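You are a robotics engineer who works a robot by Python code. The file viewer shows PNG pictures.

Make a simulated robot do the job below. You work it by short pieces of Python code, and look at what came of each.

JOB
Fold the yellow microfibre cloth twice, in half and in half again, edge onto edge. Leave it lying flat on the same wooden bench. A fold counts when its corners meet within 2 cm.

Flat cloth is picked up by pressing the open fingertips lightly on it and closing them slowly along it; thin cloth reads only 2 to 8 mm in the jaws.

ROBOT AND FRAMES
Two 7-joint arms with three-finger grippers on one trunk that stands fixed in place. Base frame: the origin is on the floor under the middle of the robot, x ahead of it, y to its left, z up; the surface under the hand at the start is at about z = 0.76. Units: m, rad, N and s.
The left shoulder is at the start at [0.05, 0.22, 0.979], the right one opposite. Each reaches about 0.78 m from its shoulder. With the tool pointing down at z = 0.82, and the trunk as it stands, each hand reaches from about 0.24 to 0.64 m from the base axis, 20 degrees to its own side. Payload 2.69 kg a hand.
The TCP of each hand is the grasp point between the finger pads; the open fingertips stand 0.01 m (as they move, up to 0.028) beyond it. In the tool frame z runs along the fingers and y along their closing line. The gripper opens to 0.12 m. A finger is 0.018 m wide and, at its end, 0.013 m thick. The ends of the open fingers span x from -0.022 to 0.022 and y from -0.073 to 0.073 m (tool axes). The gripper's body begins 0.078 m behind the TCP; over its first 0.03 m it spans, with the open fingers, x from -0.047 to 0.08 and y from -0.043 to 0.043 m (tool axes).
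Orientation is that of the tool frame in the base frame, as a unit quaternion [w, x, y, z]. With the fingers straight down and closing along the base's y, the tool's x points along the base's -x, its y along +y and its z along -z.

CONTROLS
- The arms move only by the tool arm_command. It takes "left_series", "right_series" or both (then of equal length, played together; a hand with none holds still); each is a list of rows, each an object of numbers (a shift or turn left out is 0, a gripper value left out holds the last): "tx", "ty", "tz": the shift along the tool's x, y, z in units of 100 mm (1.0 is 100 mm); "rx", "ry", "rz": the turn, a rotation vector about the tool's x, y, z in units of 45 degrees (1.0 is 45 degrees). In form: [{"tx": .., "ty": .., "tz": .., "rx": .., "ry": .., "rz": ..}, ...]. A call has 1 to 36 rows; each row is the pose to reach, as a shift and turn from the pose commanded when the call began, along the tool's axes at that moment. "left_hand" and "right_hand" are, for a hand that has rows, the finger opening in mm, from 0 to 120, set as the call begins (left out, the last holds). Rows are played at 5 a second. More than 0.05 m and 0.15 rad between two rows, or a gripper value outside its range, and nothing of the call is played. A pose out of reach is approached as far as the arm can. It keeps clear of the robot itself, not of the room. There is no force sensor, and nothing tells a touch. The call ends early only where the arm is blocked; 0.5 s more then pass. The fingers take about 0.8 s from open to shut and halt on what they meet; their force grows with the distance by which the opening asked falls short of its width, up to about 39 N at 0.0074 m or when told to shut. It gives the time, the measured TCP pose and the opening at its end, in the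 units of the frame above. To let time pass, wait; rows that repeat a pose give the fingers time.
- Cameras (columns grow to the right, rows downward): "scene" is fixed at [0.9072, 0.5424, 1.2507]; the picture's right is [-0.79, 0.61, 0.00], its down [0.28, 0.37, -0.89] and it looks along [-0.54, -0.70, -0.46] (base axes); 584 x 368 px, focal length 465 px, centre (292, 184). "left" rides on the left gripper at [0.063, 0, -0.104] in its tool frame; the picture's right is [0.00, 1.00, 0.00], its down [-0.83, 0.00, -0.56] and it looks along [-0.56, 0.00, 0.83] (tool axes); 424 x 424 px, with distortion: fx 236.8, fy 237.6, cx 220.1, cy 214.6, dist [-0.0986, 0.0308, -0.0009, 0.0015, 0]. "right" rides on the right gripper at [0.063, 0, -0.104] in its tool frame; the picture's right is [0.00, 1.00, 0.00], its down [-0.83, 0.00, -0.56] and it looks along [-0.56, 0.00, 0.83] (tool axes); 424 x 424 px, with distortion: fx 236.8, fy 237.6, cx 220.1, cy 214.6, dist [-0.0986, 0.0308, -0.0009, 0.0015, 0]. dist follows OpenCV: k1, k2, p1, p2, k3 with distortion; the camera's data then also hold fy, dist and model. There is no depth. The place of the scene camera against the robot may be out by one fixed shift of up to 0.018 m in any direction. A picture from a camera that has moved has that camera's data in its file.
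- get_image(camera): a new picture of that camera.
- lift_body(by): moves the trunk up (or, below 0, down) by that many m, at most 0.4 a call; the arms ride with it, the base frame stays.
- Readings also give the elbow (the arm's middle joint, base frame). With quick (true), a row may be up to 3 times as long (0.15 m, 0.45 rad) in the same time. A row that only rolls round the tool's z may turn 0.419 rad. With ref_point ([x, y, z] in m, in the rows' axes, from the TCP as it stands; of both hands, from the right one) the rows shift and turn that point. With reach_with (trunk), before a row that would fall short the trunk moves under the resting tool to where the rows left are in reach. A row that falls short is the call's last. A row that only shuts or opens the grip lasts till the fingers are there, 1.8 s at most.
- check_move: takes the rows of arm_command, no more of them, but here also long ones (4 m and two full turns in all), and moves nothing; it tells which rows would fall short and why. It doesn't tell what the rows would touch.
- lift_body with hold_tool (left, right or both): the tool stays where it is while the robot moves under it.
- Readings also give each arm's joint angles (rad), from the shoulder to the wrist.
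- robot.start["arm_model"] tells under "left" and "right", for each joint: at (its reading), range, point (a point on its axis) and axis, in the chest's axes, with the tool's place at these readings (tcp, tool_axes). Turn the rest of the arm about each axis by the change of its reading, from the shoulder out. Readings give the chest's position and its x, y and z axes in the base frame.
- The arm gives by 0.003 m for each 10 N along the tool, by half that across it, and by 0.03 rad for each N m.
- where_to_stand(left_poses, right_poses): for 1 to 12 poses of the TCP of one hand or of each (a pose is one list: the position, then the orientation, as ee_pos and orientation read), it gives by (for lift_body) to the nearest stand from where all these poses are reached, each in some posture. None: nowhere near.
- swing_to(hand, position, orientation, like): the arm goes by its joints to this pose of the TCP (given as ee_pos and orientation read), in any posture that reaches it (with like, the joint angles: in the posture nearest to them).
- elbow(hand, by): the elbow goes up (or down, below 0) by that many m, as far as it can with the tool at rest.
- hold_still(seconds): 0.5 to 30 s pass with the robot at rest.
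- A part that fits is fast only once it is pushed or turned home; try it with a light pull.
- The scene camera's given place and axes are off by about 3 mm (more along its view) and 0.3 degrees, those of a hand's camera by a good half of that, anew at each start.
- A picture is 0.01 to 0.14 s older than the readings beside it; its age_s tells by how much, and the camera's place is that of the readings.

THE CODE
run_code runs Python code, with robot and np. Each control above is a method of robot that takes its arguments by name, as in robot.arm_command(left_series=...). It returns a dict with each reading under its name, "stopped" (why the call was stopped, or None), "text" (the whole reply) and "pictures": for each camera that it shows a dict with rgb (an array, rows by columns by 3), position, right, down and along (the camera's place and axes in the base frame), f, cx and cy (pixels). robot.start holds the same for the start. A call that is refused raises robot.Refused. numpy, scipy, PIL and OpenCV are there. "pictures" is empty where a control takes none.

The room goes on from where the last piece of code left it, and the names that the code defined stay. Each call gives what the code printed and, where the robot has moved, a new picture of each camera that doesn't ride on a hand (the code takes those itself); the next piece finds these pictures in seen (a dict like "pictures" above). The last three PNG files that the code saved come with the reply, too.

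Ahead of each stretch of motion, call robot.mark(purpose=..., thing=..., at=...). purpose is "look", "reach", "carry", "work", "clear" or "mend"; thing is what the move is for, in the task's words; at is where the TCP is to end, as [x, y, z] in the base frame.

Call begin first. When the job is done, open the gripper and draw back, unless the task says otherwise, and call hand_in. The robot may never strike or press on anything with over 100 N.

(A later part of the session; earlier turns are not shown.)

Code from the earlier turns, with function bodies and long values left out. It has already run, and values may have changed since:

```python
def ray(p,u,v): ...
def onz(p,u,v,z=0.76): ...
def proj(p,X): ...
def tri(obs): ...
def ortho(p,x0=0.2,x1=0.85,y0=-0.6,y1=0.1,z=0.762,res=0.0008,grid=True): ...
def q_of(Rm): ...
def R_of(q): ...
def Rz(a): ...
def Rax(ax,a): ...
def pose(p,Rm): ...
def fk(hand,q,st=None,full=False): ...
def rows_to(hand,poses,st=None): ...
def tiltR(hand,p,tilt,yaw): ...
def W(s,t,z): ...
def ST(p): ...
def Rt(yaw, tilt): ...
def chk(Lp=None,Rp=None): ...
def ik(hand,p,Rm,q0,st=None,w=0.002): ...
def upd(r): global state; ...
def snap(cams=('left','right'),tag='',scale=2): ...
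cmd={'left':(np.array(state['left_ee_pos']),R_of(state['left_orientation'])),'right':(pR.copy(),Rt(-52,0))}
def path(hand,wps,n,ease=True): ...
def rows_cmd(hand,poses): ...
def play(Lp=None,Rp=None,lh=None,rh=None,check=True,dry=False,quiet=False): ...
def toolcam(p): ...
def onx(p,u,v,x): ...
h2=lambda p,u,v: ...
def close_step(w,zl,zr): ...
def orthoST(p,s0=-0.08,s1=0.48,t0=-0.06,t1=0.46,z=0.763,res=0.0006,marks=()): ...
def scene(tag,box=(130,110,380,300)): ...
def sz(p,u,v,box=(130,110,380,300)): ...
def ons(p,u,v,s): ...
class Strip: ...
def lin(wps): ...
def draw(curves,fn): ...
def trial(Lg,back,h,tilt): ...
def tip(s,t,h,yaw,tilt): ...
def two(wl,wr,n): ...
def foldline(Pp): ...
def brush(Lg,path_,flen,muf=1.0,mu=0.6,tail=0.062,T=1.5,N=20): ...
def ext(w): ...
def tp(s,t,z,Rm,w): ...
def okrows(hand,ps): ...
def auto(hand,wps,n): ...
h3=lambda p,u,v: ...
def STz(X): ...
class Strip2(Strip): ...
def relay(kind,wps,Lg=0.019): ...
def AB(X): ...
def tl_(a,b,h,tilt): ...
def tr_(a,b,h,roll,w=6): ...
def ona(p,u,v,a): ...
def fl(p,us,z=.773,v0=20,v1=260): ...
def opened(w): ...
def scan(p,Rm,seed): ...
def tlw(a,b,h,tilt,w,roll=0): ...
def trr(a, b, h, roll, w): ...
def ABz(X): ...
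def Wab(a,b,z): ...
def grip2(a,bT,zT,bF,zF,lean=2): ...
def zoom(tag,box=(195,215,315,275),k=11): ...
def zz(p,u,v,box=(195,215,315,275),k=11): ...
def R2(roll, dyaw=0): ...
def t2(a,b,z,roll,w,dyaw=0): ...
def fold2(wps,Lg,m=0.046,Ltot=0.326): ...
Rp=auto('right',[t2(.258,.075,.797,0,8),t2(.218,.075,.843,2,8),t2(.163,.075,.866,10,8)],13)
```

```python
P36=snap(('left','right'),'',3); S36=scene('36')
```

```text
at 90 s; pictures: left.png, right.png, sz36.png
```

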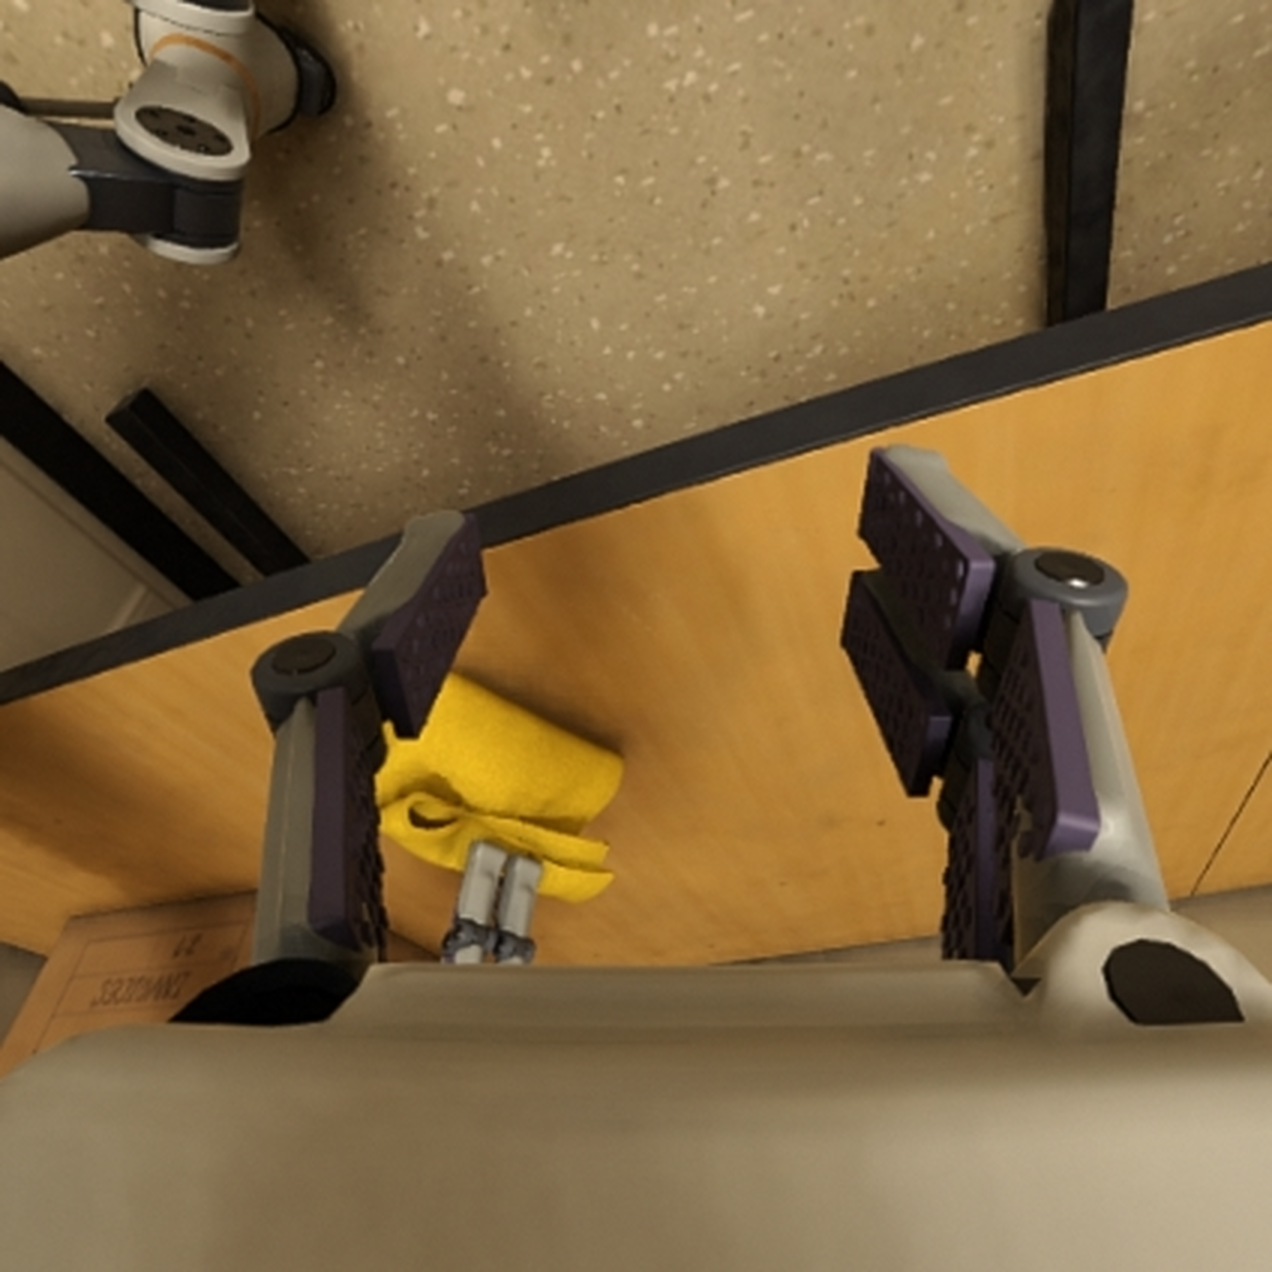

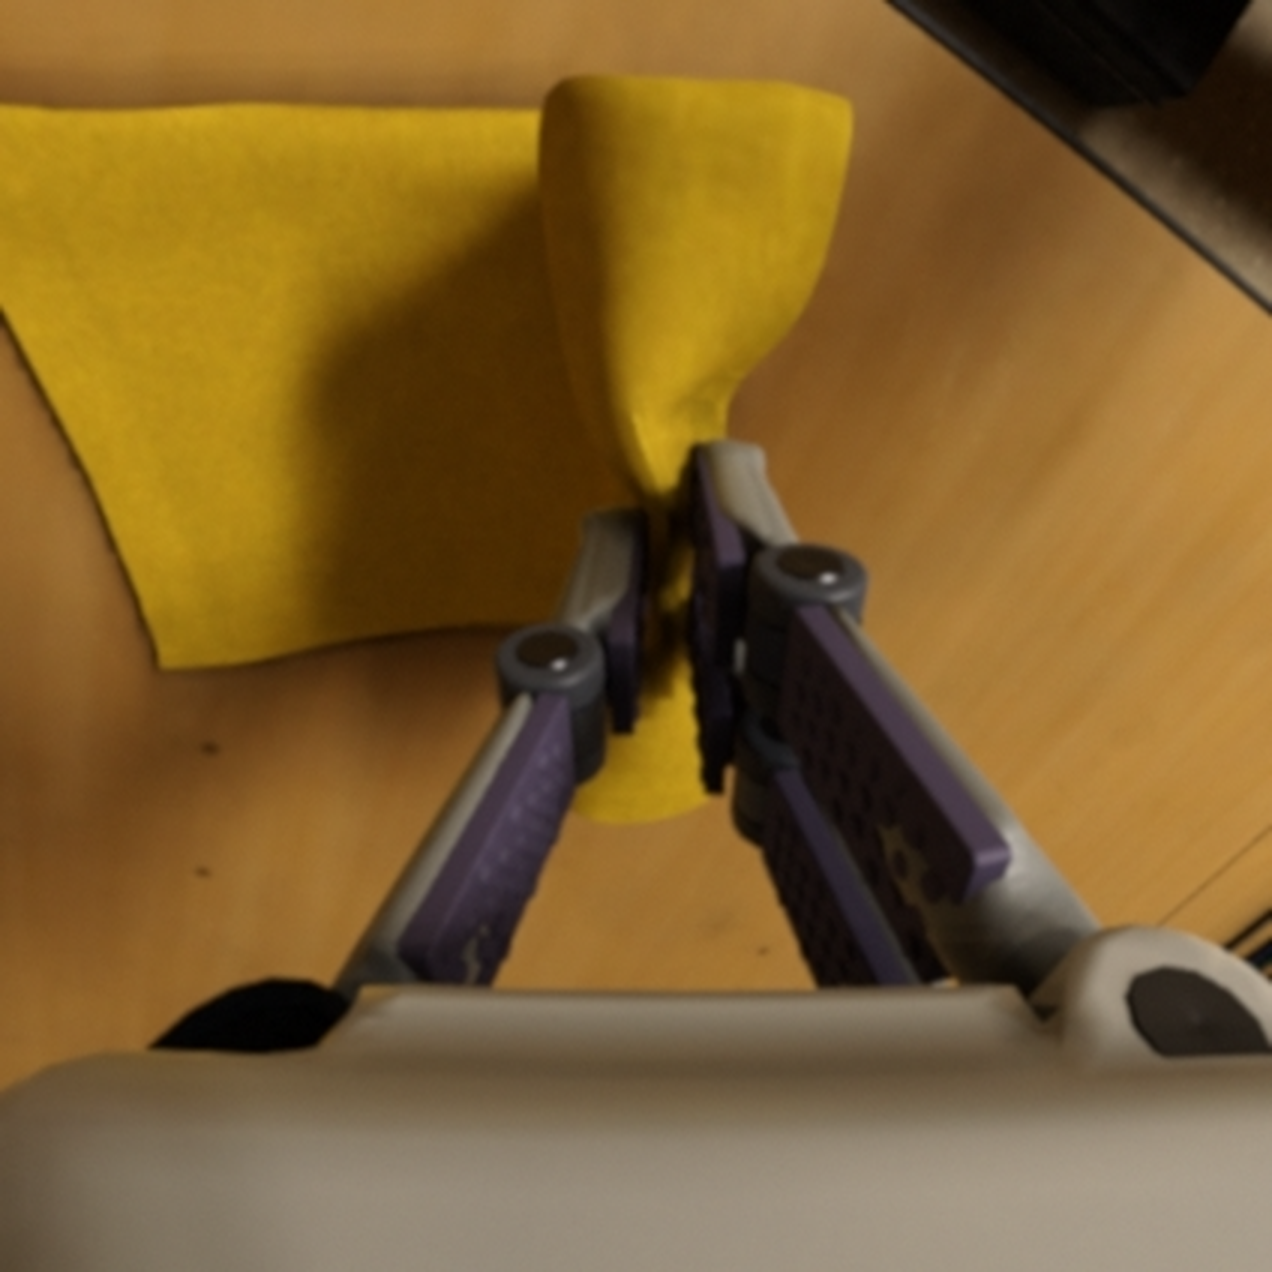

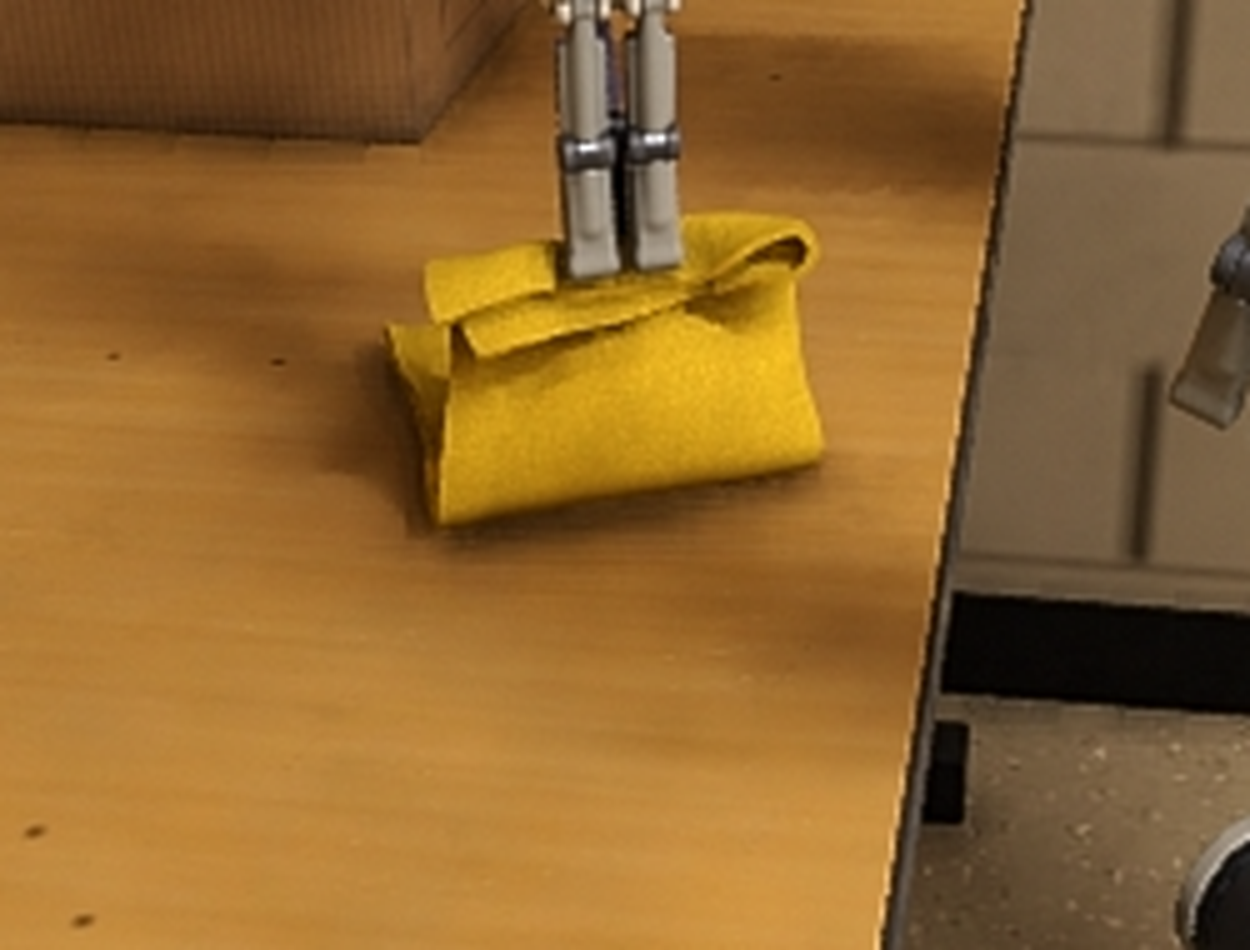

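```python
robot.mark(purpose='work',thing='yellow microfibre cloth, second fold',at=[float(x) for x in t2(.057,.075,.795,58,8)[0]])
Rp=auto('right',[t2(.122,.075,.853,28,8),t2(.087,.075,.824,45,8)],8)
print(len(Rp))
r=play(Rp=Rp)
P37=snap(('left','right'),'',3); S37=scene('37')
```

```text
8
t=92.1 right [ 0.4177 -0.2509  0.8433] err mm [ 0.2 -0.8  0.5] rot [ 0.002  0.    -0.002] open 0.0073
at 92 s; pictures: scene, left.png, right.png, sz37.png
```

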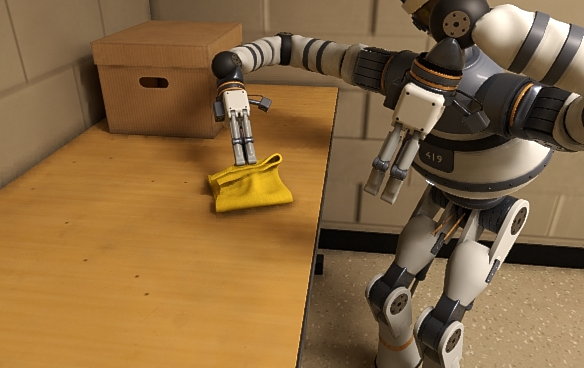

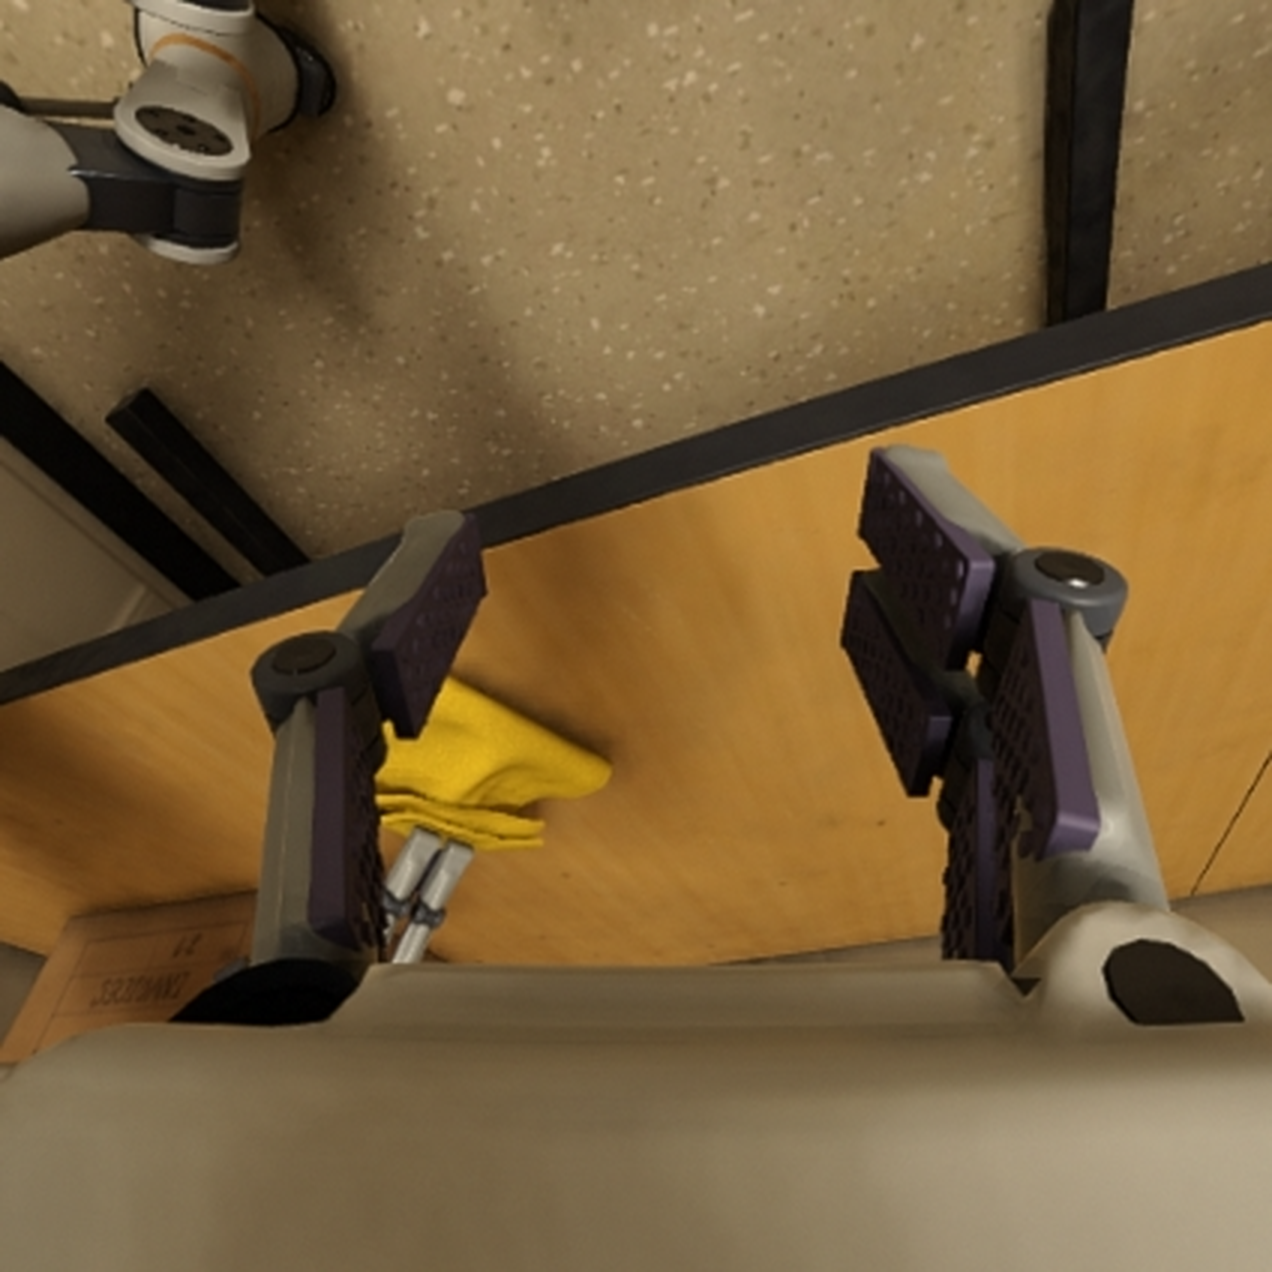

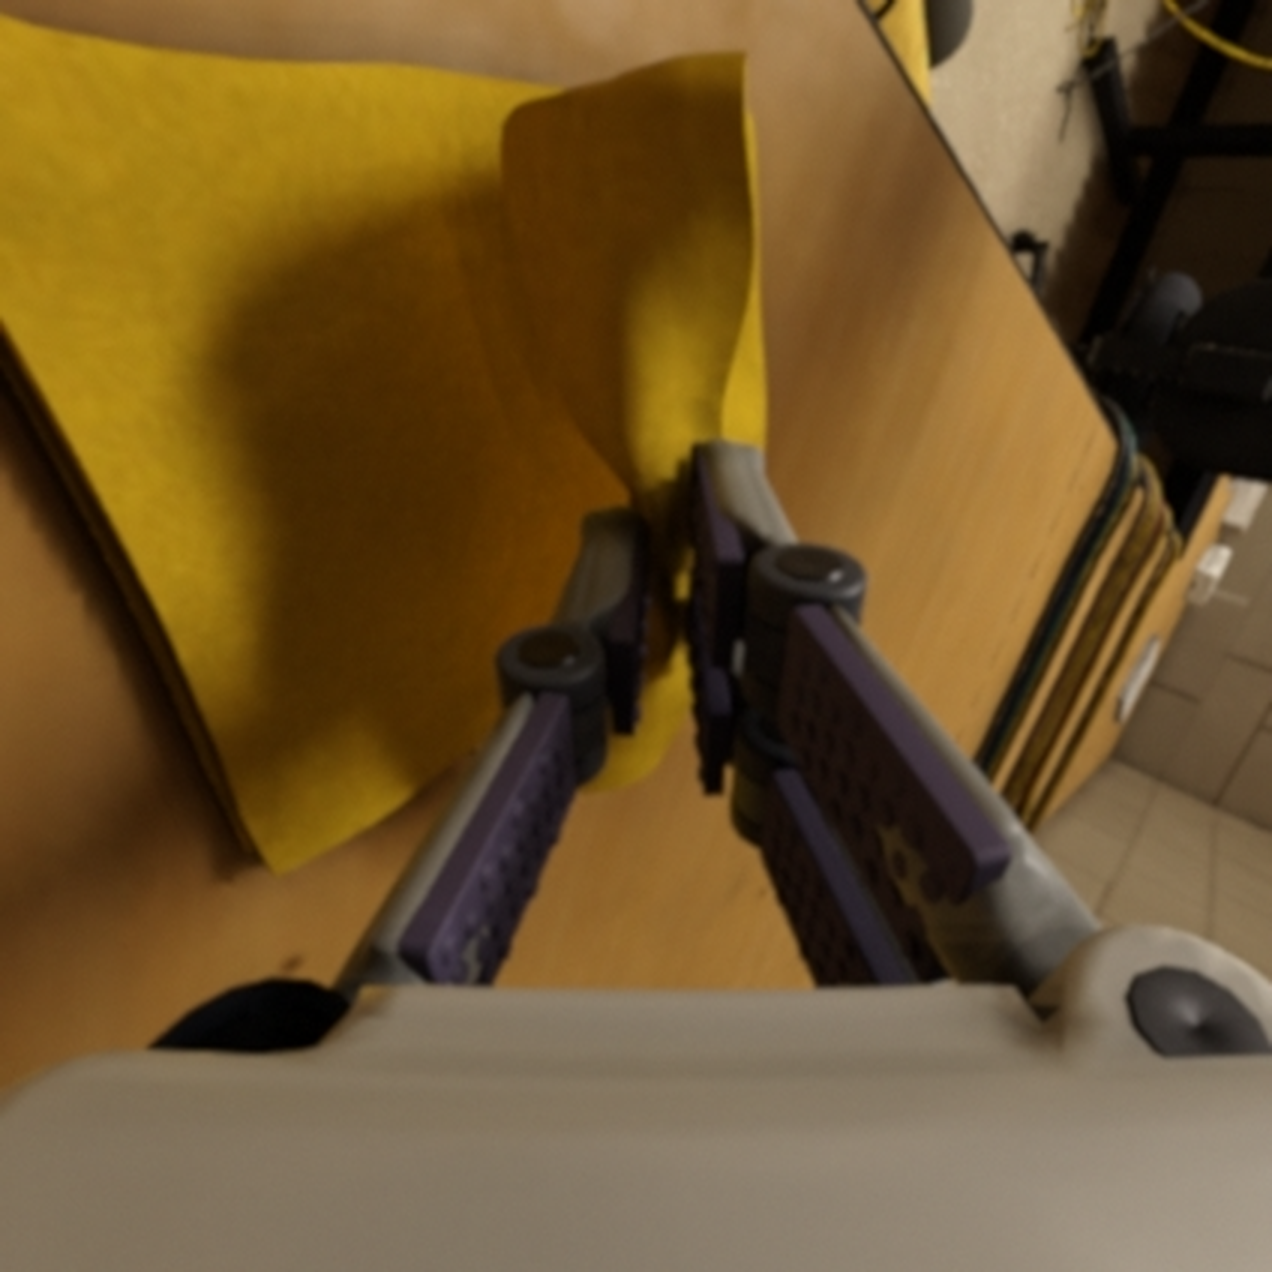

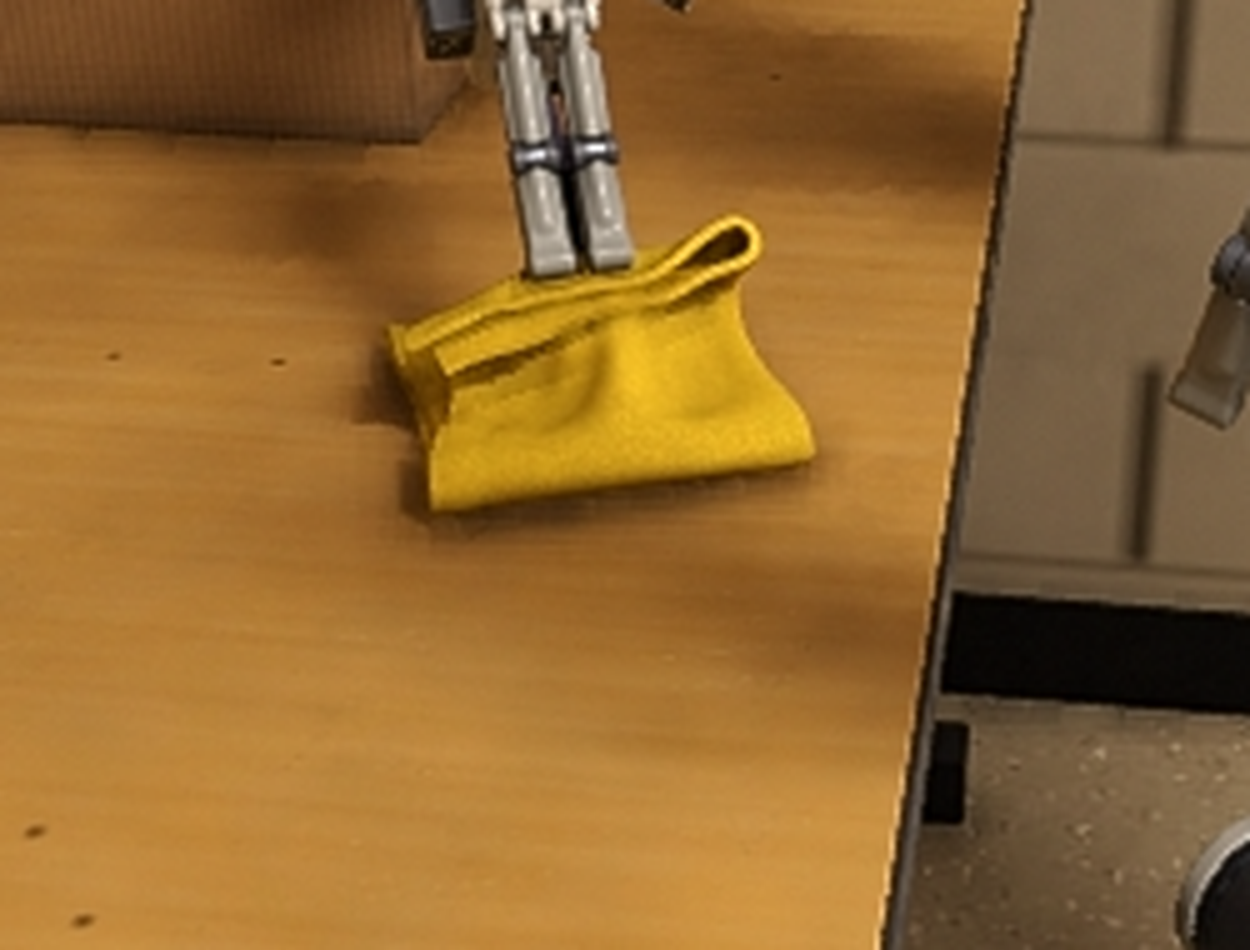

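```python
print('fold free side scene', ABz(onz(*sz(S37,432,508),.768)), 'fold side', ABz(onz(*sz(S37,815,455),.768)))
print('left cam free side', ABz(onz(*h3(P37['left'],612,770),.772)))
X,e=tri([sz(S37,432,500),h3(P37['left'],610,770)]); print(ABz(X),e)
print('A corner', ABz(onz(*h3(P37['right'],277,872),.767)), ABz(onz(*sz(S37,388,326),.767)))
print('right edge', [ABz(onz(*h3(P37['right'],u,v),.767)) for u,v in [(0,315),(100,520),(200,720)]])
print('fold edge', [ABz(onz(*h3(P37['right'],u,v),.772)) for u,v in [(0,15),(200,55),(400,63),(550,90)]])
print('left cam fold line',[ABz(onz(*h3(P37['left'],u,v),.772)) for u,v in [(455,678),(520,712),(590,750)]])
# wing corners
X,e=tri([sz(S37,760,240),h3(P37['right'],745,55)]); print('loop corner',ABz(X),e)
X,e=tri([sz(S37,452,375),h3(P37['left'],543,825)]); print('free corner1',ABz(X),e)
X,e=tri([sz(S37,405,362),h3(P37['left'],543,843)]); print('free corner2',ABz(X),e)
```

```text
fold free side scene [ 0.169  -0.0115  0.005 ] fold side [0.1743 0.1486 0.005 ]
left cam free side [ 0.1634 -0.0086  0.009 ]
[ 0.1594 -0.0104  0.0048] [0.0015, 0.0015]
A corner [ 0.0031 -0.0081  0.004 ] [-0.0031 -0.0041  0.004 ]
right edge [array([-0.001,  0.124,  0.004]), array([0.0002, 0.09  , 0.004 ]), array([0.0019, 0.0431, 0.004 ])]
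fold edge [array([0.0132, 0.1585, 0.009 ]), array([0.0361, 0.157 , 0.009 ]), array([0.0695, 0.1584, 0.009 ]), array([0.1028, 0.1562, 0.009 ])]
left cam fold line [array([0.1751, 0.1326, 0.009 ]), array([0.1747, 0.0824, 0.009 ]), array([0.1725, 0.0203, 0.009 ])]
loop corner [0.0918 0.1527 0.0689] [0.0033, 0.0033]
free corner1 [0.1088 0.0083 0.0361] [0.0035, 0.0035]
free corner2 [ 0.0877 -0.0085  0.0361] [0.005, 0.005]
at 92 s; pictures: none, as the robot has not moved
```

```python
for pose in [t2(.050,.078,.795,56,8),t2(.005,.078,.81,42,30),t2(-.005,.078,.88,20,30)]:
    p,Rm=pose
    print([STz(p-d*Rm[:,2]).round(3) for d in (0.1,0.2,0.25)])
print(ST(np.array(r['right_elbow'])) if 'right_elbow' in r else list(r.keys()))
robot.mark(purpose='work',thing='yellow microfibre cloth, second fold',at=[float(x) for x in t2(.050,.078,.795,56,8)[0]])
Rp=auto('right',[t2(.065,.077,.807,52,8),t2(.050,.078,.795,56,8)],5)
r=play(Rp=Rp)
P38=snap(('left','right'),'',3); S38=scene('38')
```

```text
[array([0.005, 0.221, 0.866]), array([-0.07 ,  0.256,  0.922]), array([-0.108,  0.274,  0.95 ])]
[array([-0.018,  0.232,  0.905]), array([-0.079,  0.26 ,  0.979]), array([-0.109,  0.274,  1.017])]
[array([0.011, 0.219, 1.   ]), array([-0.02 ,  0.233,  1.094]), array([-0.036,  0.24 ,  1.141])]
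[-0.2752  0.1383]
t=93.5 right [ 0.4006 -0.2878  0.8106] err mm [-0.3 -1.   0.7] rot [-0.003 -0.007 -0.003] open 0.0073
at 94 s; pictures: scene, left.png, right.png, sz38.png
```

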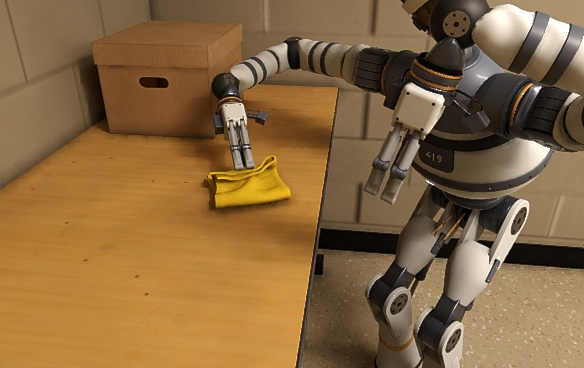

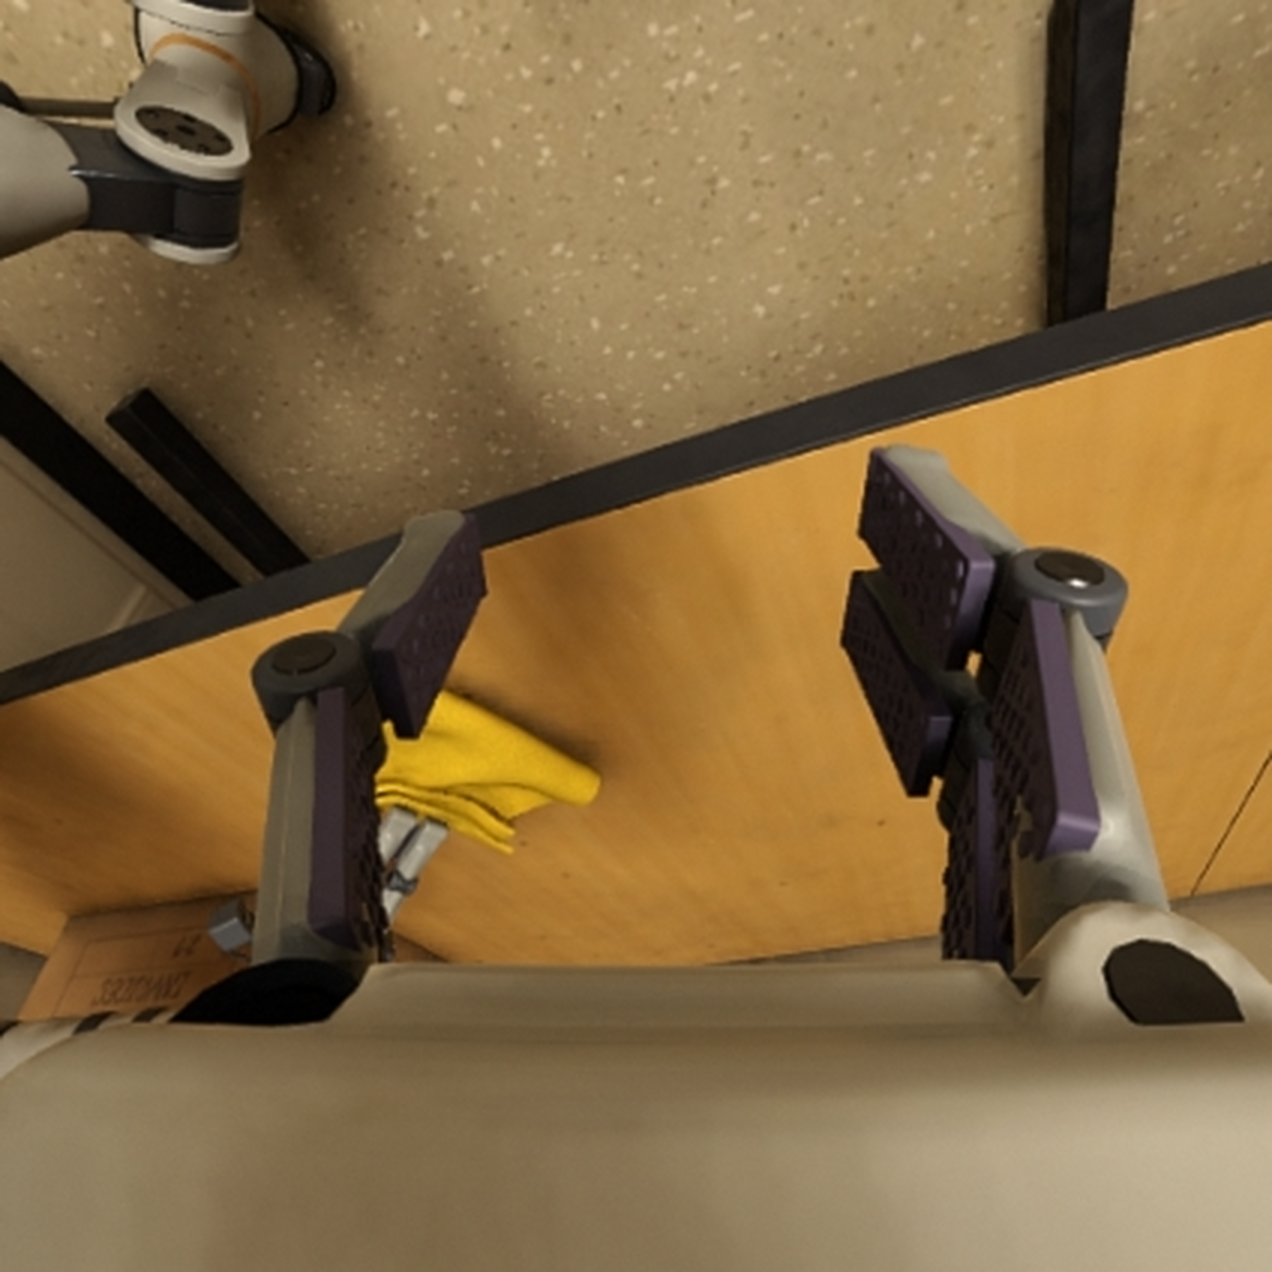

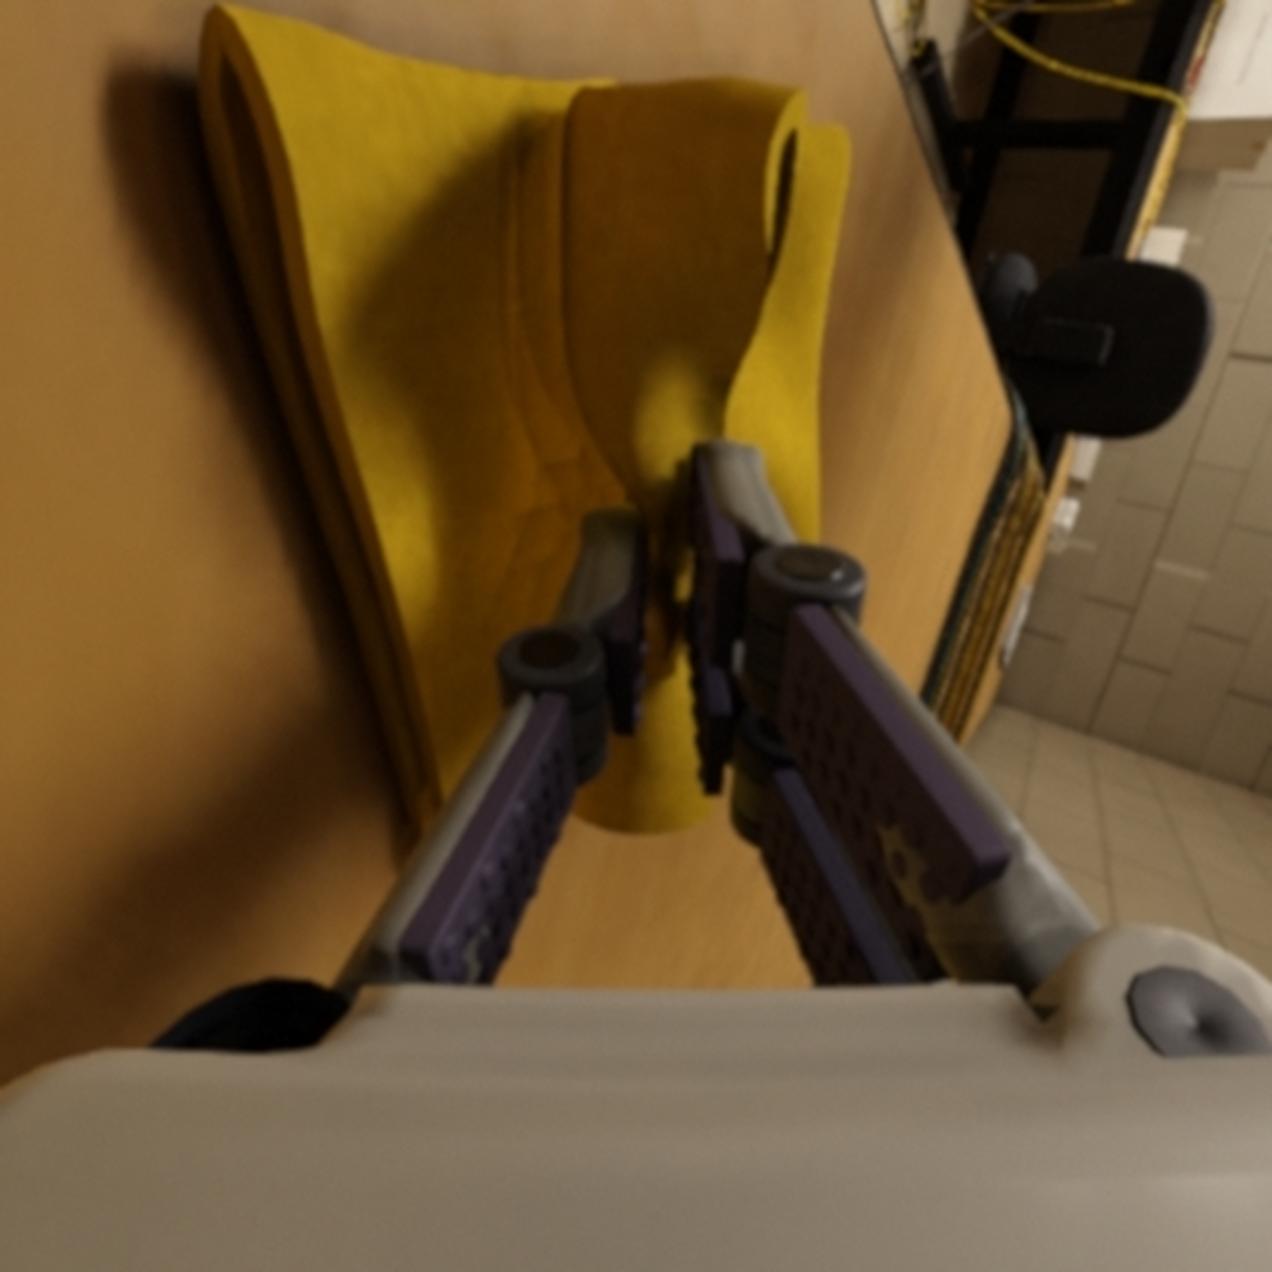

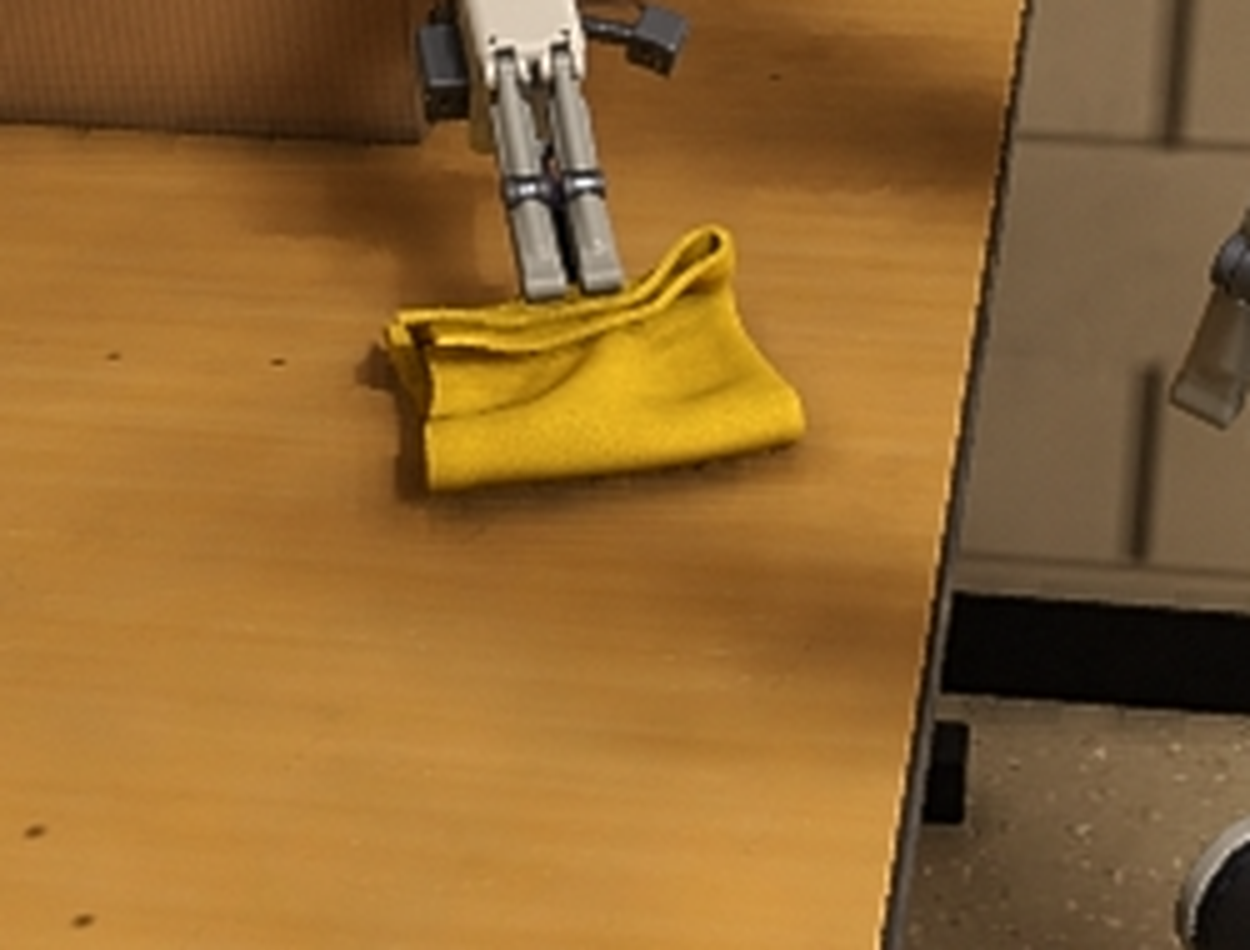

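```python
X,e=tri([sz(S38,427,465),h3(P38['left'],600,783)]); print('fold free side',ABz(X),e)
print('scene bottom silhouette', [ABz(onz(*sz(S38,u,v),.766)) for u,v in [(430,489),(520,485),(620,474),(720,455),(802,437)]])
print('left cam fold line',[ABz(onz(*h3(P38['left'],u,v),.772)) for u,v in [(445,692),(520,727),(590,768)]])
X,e=tri([sz(S38,800,405),h3(P38['right'],848,135)]); print('fold, loop side',ABz(X),e)
X,e=tri([sz(S38,725,230),h3(P38['right'],805,95)]); print('loop corner',ABz(X),e)
print('right edge low', [ABz(onz(*h3(P38['right'],u,v),.763)) for u,v in [(200,90),(260,350),(340,620),(410,830)]])
print('right loop corner', ABz(onz(*h3(P38['right'],212,10),.775)))
X,e=tri([sz(S38,432,340),h3(P38['left'],513,832)]); print('free corner1',ABz(X),e)
X,e=tri([sz(S38,398,317),h3(P38['left'],511,850)]); print('free corner2',ABz(X),e)
print(r['text'])
Z38=zoom('38',box=(200,148,300,213),k=12)
```

```text
fold free side [ 0.149  -0.0096  0.0136] [0.0, 0.0]
scene bottom silhouette [array([ 0.1503, -0.0094,  0.003 ]), array([0.1582, 0.0264, 0.003 ]), array([0.1618, 0.0677, 0.003 ]), array([0.1589, 0.1115, 0.003 ]), array([0.1545, 0.1491, 0.003 ])]
left cam fold line [array([0.1579, 0.1295, 0.009 ]), array([0.1604, 0.0722, 0.009 ]), array([0.1539, 0.0046, 0.009 ])]
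fold, loop side [0.1556 0.151  0.0202] [0.0032, 0.0032]
loop corner [0.0474 0.1493 0.0556] [0.0037, 0.0037]
right edge low [array([-0.0036,  0.1532,  0.    ]), array([-0.0047,  0.1227,  0.    ]), array([-0.0037,  0.0767,  0.    ]), array([-0.002 ,  0.0206,  0.    ])]
right loop corner [-0.0063  0.159   0.012 ]
free corner1 [0.0658 0.007  0.0293] [0.001, 0.001]
free corner2 [ 0.0477 -0.0048  0.0342] [0.0014, 0.0014]
time: 93.5
left_ee_pos: [0.4119, 0.1539, 0.9597]
left_orientation: [0.112, 0.532, 0.836, -0.071]
left_opening: 0.0752
left_joint angles: [2.548, 0.829, 1.56, 1.82, -1.098, -1.578, -0.082]
left_elbow: [0.2367, 0.4172, 1.0888]
right_ee_pos: [0.4006, -0.2878, 0.8106]
right_orientation: [0.086, 0.155, 0.869, 0.463]
right_opening: 0.0073
right_joint angles: [2.196, 1.583, 1.237, 1.885, -0.681, -0.941, 0.269]
right_elbow: [0.0762, -0.5104, 0.9732]
right joints allow a turn about the tool's z of: [2.618, -3.142]
trunk travel left (down, up): [-0.35, 0.088]
chest position: [0.0314, -0.0002, 0.9883]
chest axes: [[0.9011, 0.0, -0.4336], [0.0, 1.0, 0.0], [0.4336, 0.0, 0.9011]]
at 94 s; pictures: zz38.png
```

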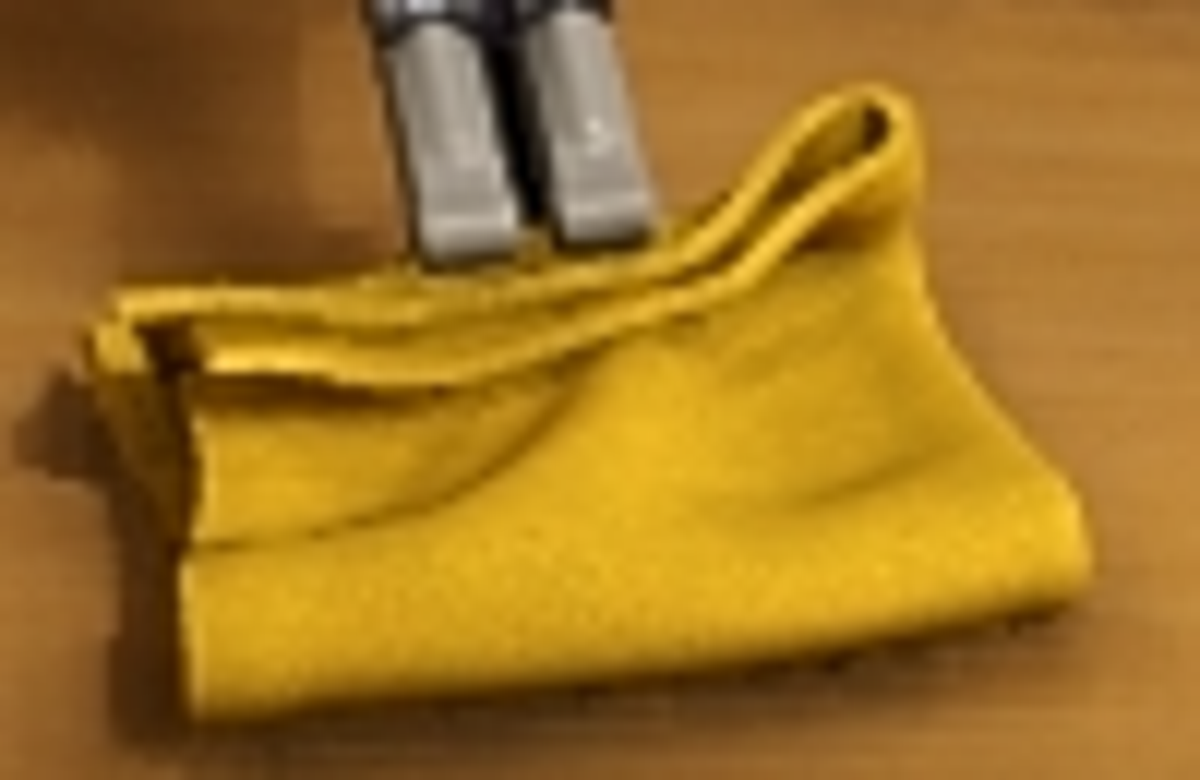

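```python
q=np.array(r['right_joint angles'])
def boxd(X):
    s,t,z=STz(X); z=X[2]
    return float(np.linalg.norm([max(s+.16,0),max(.33-t,0),max(z-1.03,0)]))
for a,z,ro in [(.05,.795,56),(.02,.796,52),(0,.798,47),(-.015,.802,42),(-.025,.83,32),(-.02,.88,20)]:
    p,Rm=t2(a,.078,z,ro,28)
    q,e=ik('right',p,Rm,q); _,_,pts=fk('right',q,full=True)
    print(a,z,ro,round(e,4),[ (STz(x).round(3).tolist(),round(boxd(x),3)) for x in pts[4:]])
```

```text
0.05 0.795 56 0.0 [([-0.246, 0.18, 0.961], 0.15), ([-0.086, 0.264, 0.934], 0.099), ([-0.045, 0.244, 0.903], 0.143)]
0.02 0.796 52 0.0 [([-0.259, 0.177, 0.965], 0.153), ([-0.104, 0.272, 0.949], 0.08), ([-0.065, 0.254, 0.915], 0.122)]
0 0.798 47 0.0 [([-0.263, 0.176, 0.972], 0.155), ([-0.11, 0.274, 0.967], 0.075), ([-0.073, 0.258, 0.93], 0.113)]
-0.015 0.802 42 0.0 [([-0.263, 0.176, 0.979], 0.154), ([-0.109, 0.274, 0.987], 0.075), ([-0.076, 0.259, 0.946], 0.11)]
-0.025 0.83 32 0.0 [([-0.246, 0.181, 1.004], 0.149), ([-0.087, 0.264, 1.041], 0.099), ([-0.06, 0.252, 0.994], 0.127)]
-0.02 0.88 20 0.0 [([-0.203, 0.191, 1.049], 0.141), ([-0.04, 0.242, 1.113], 0.17), ([-0.023, 0.234, 1.062], 0.17)]
at 94 s; pictures: none, as the robot has not moved
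```

```python
robot.mark(purpose='clear',thing='yellow microfibre cloth',at=[float(x) for x in t2(-.02,.078,.88,20,28)[0]])
Rp=[t2(.050,.078,.795,56,8),t2(.049,.078,.795,56,28),t2(.047,.078,.795,56,28)]
r=play(Rp=Rp,rh=28)
P39=snap(('right',),'',3); Z39=zoom('39',box=(200,148,300,213),k=12)
```

```text
t=95.0 right [ 0.3997 -0.2912  0.8117] err mm [ 0.3 -0.5  1.1] rot [-0.    -0.006  0.003] open 0.0279
at 95 s; pictures: scene, right.png, zz39.png
```

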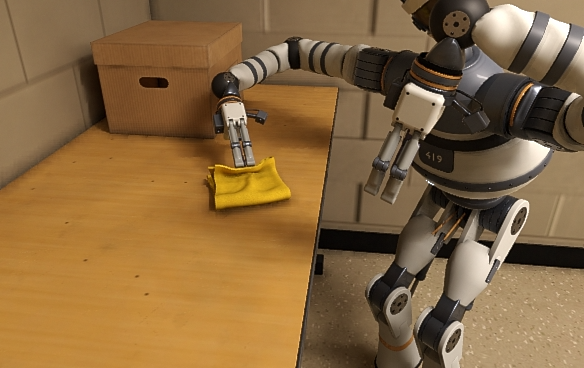

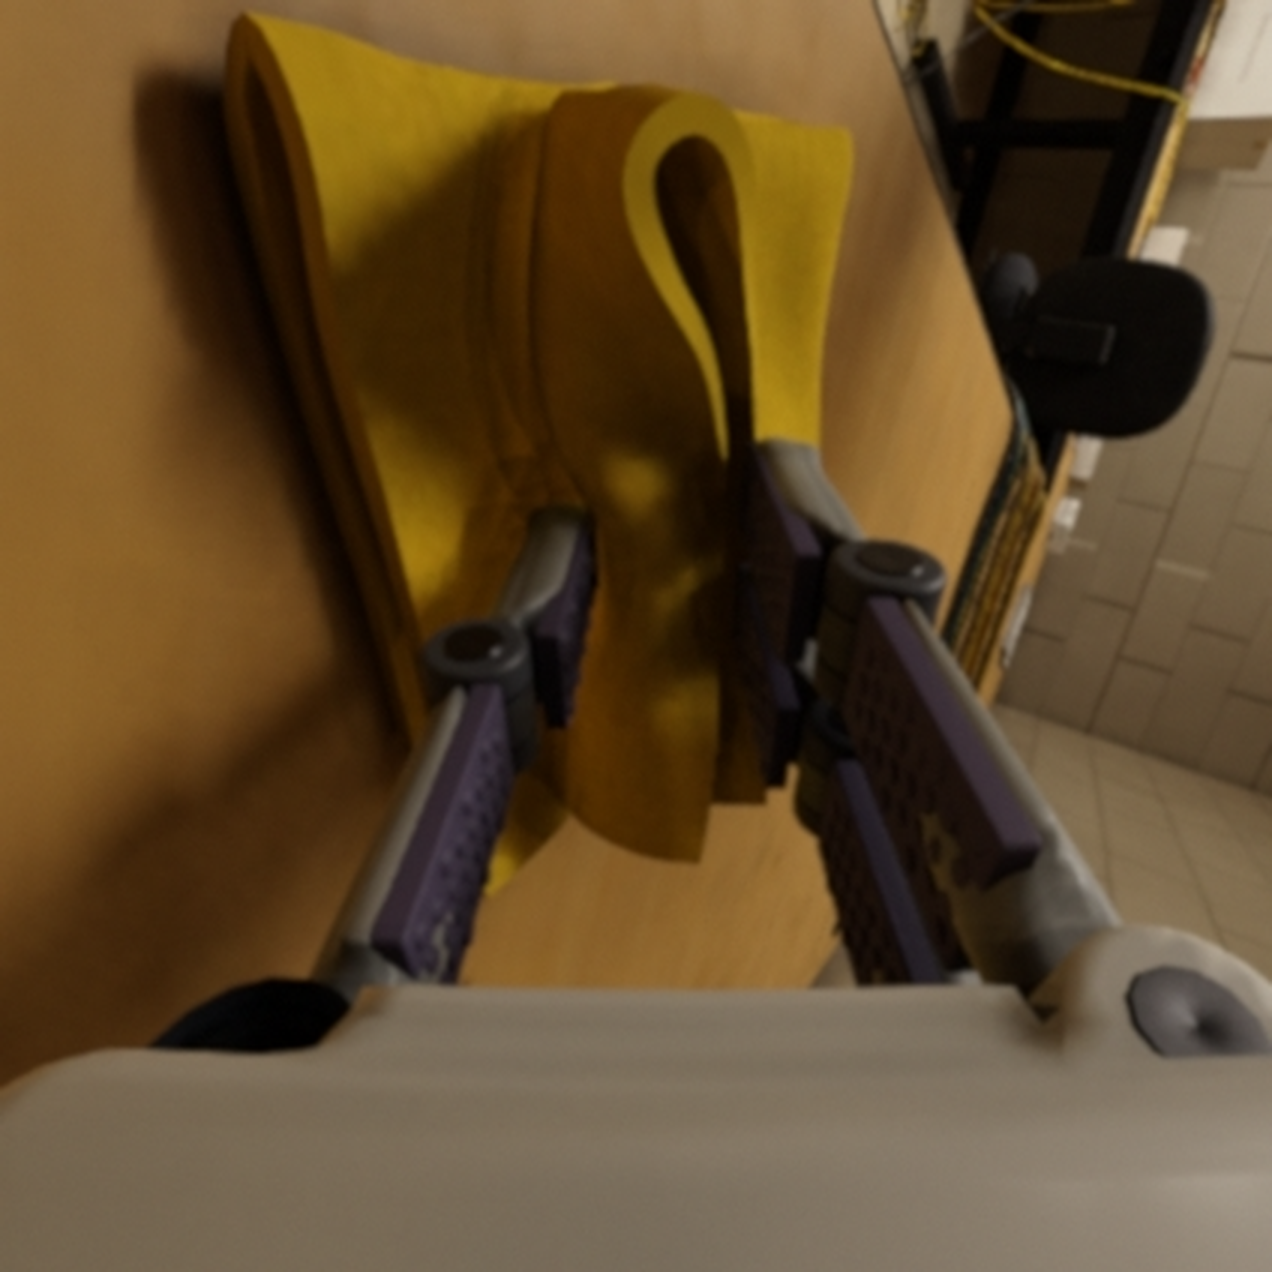

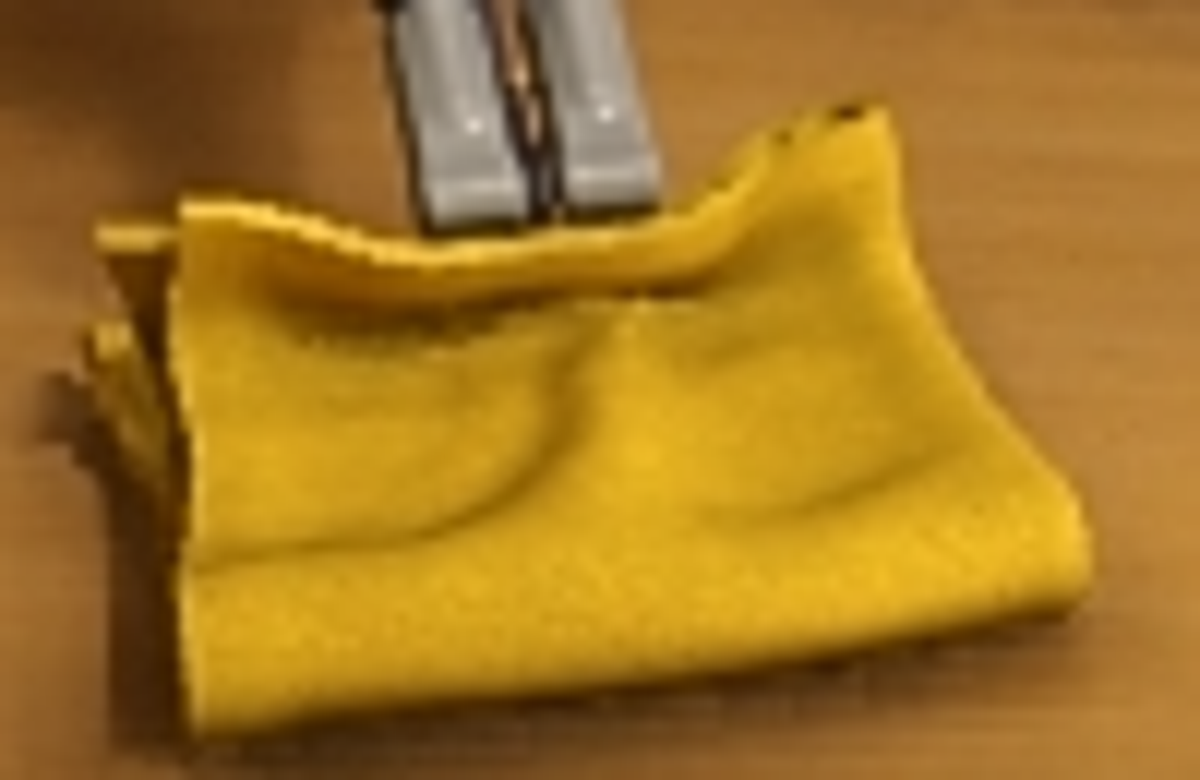

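```python
Rp=auto('right',[t2(.02,.078,.796,52,28),t2(-.005,.078,.798,46,28),t2(-.023,.078,.807,39,28),t2(-.028,.078,.838,29,28),t2(-.015,.078,.90,15,28)],14)
print(len(Rp))
r=play(Rp=Rp)
P40=snap(('left','right'),'',3); Z40=zoom('40',box=(200,148,300,213),k=12)
```

```text
14
t=98.3 right [ 0.384  -0.334   0.9278] err mm [ 0.4 -0.   0.8] rot [-0.001 -0.002  0.001] open 0.0279
at 98 s; pictures: scene, left.png, right.png, zz40.png
```

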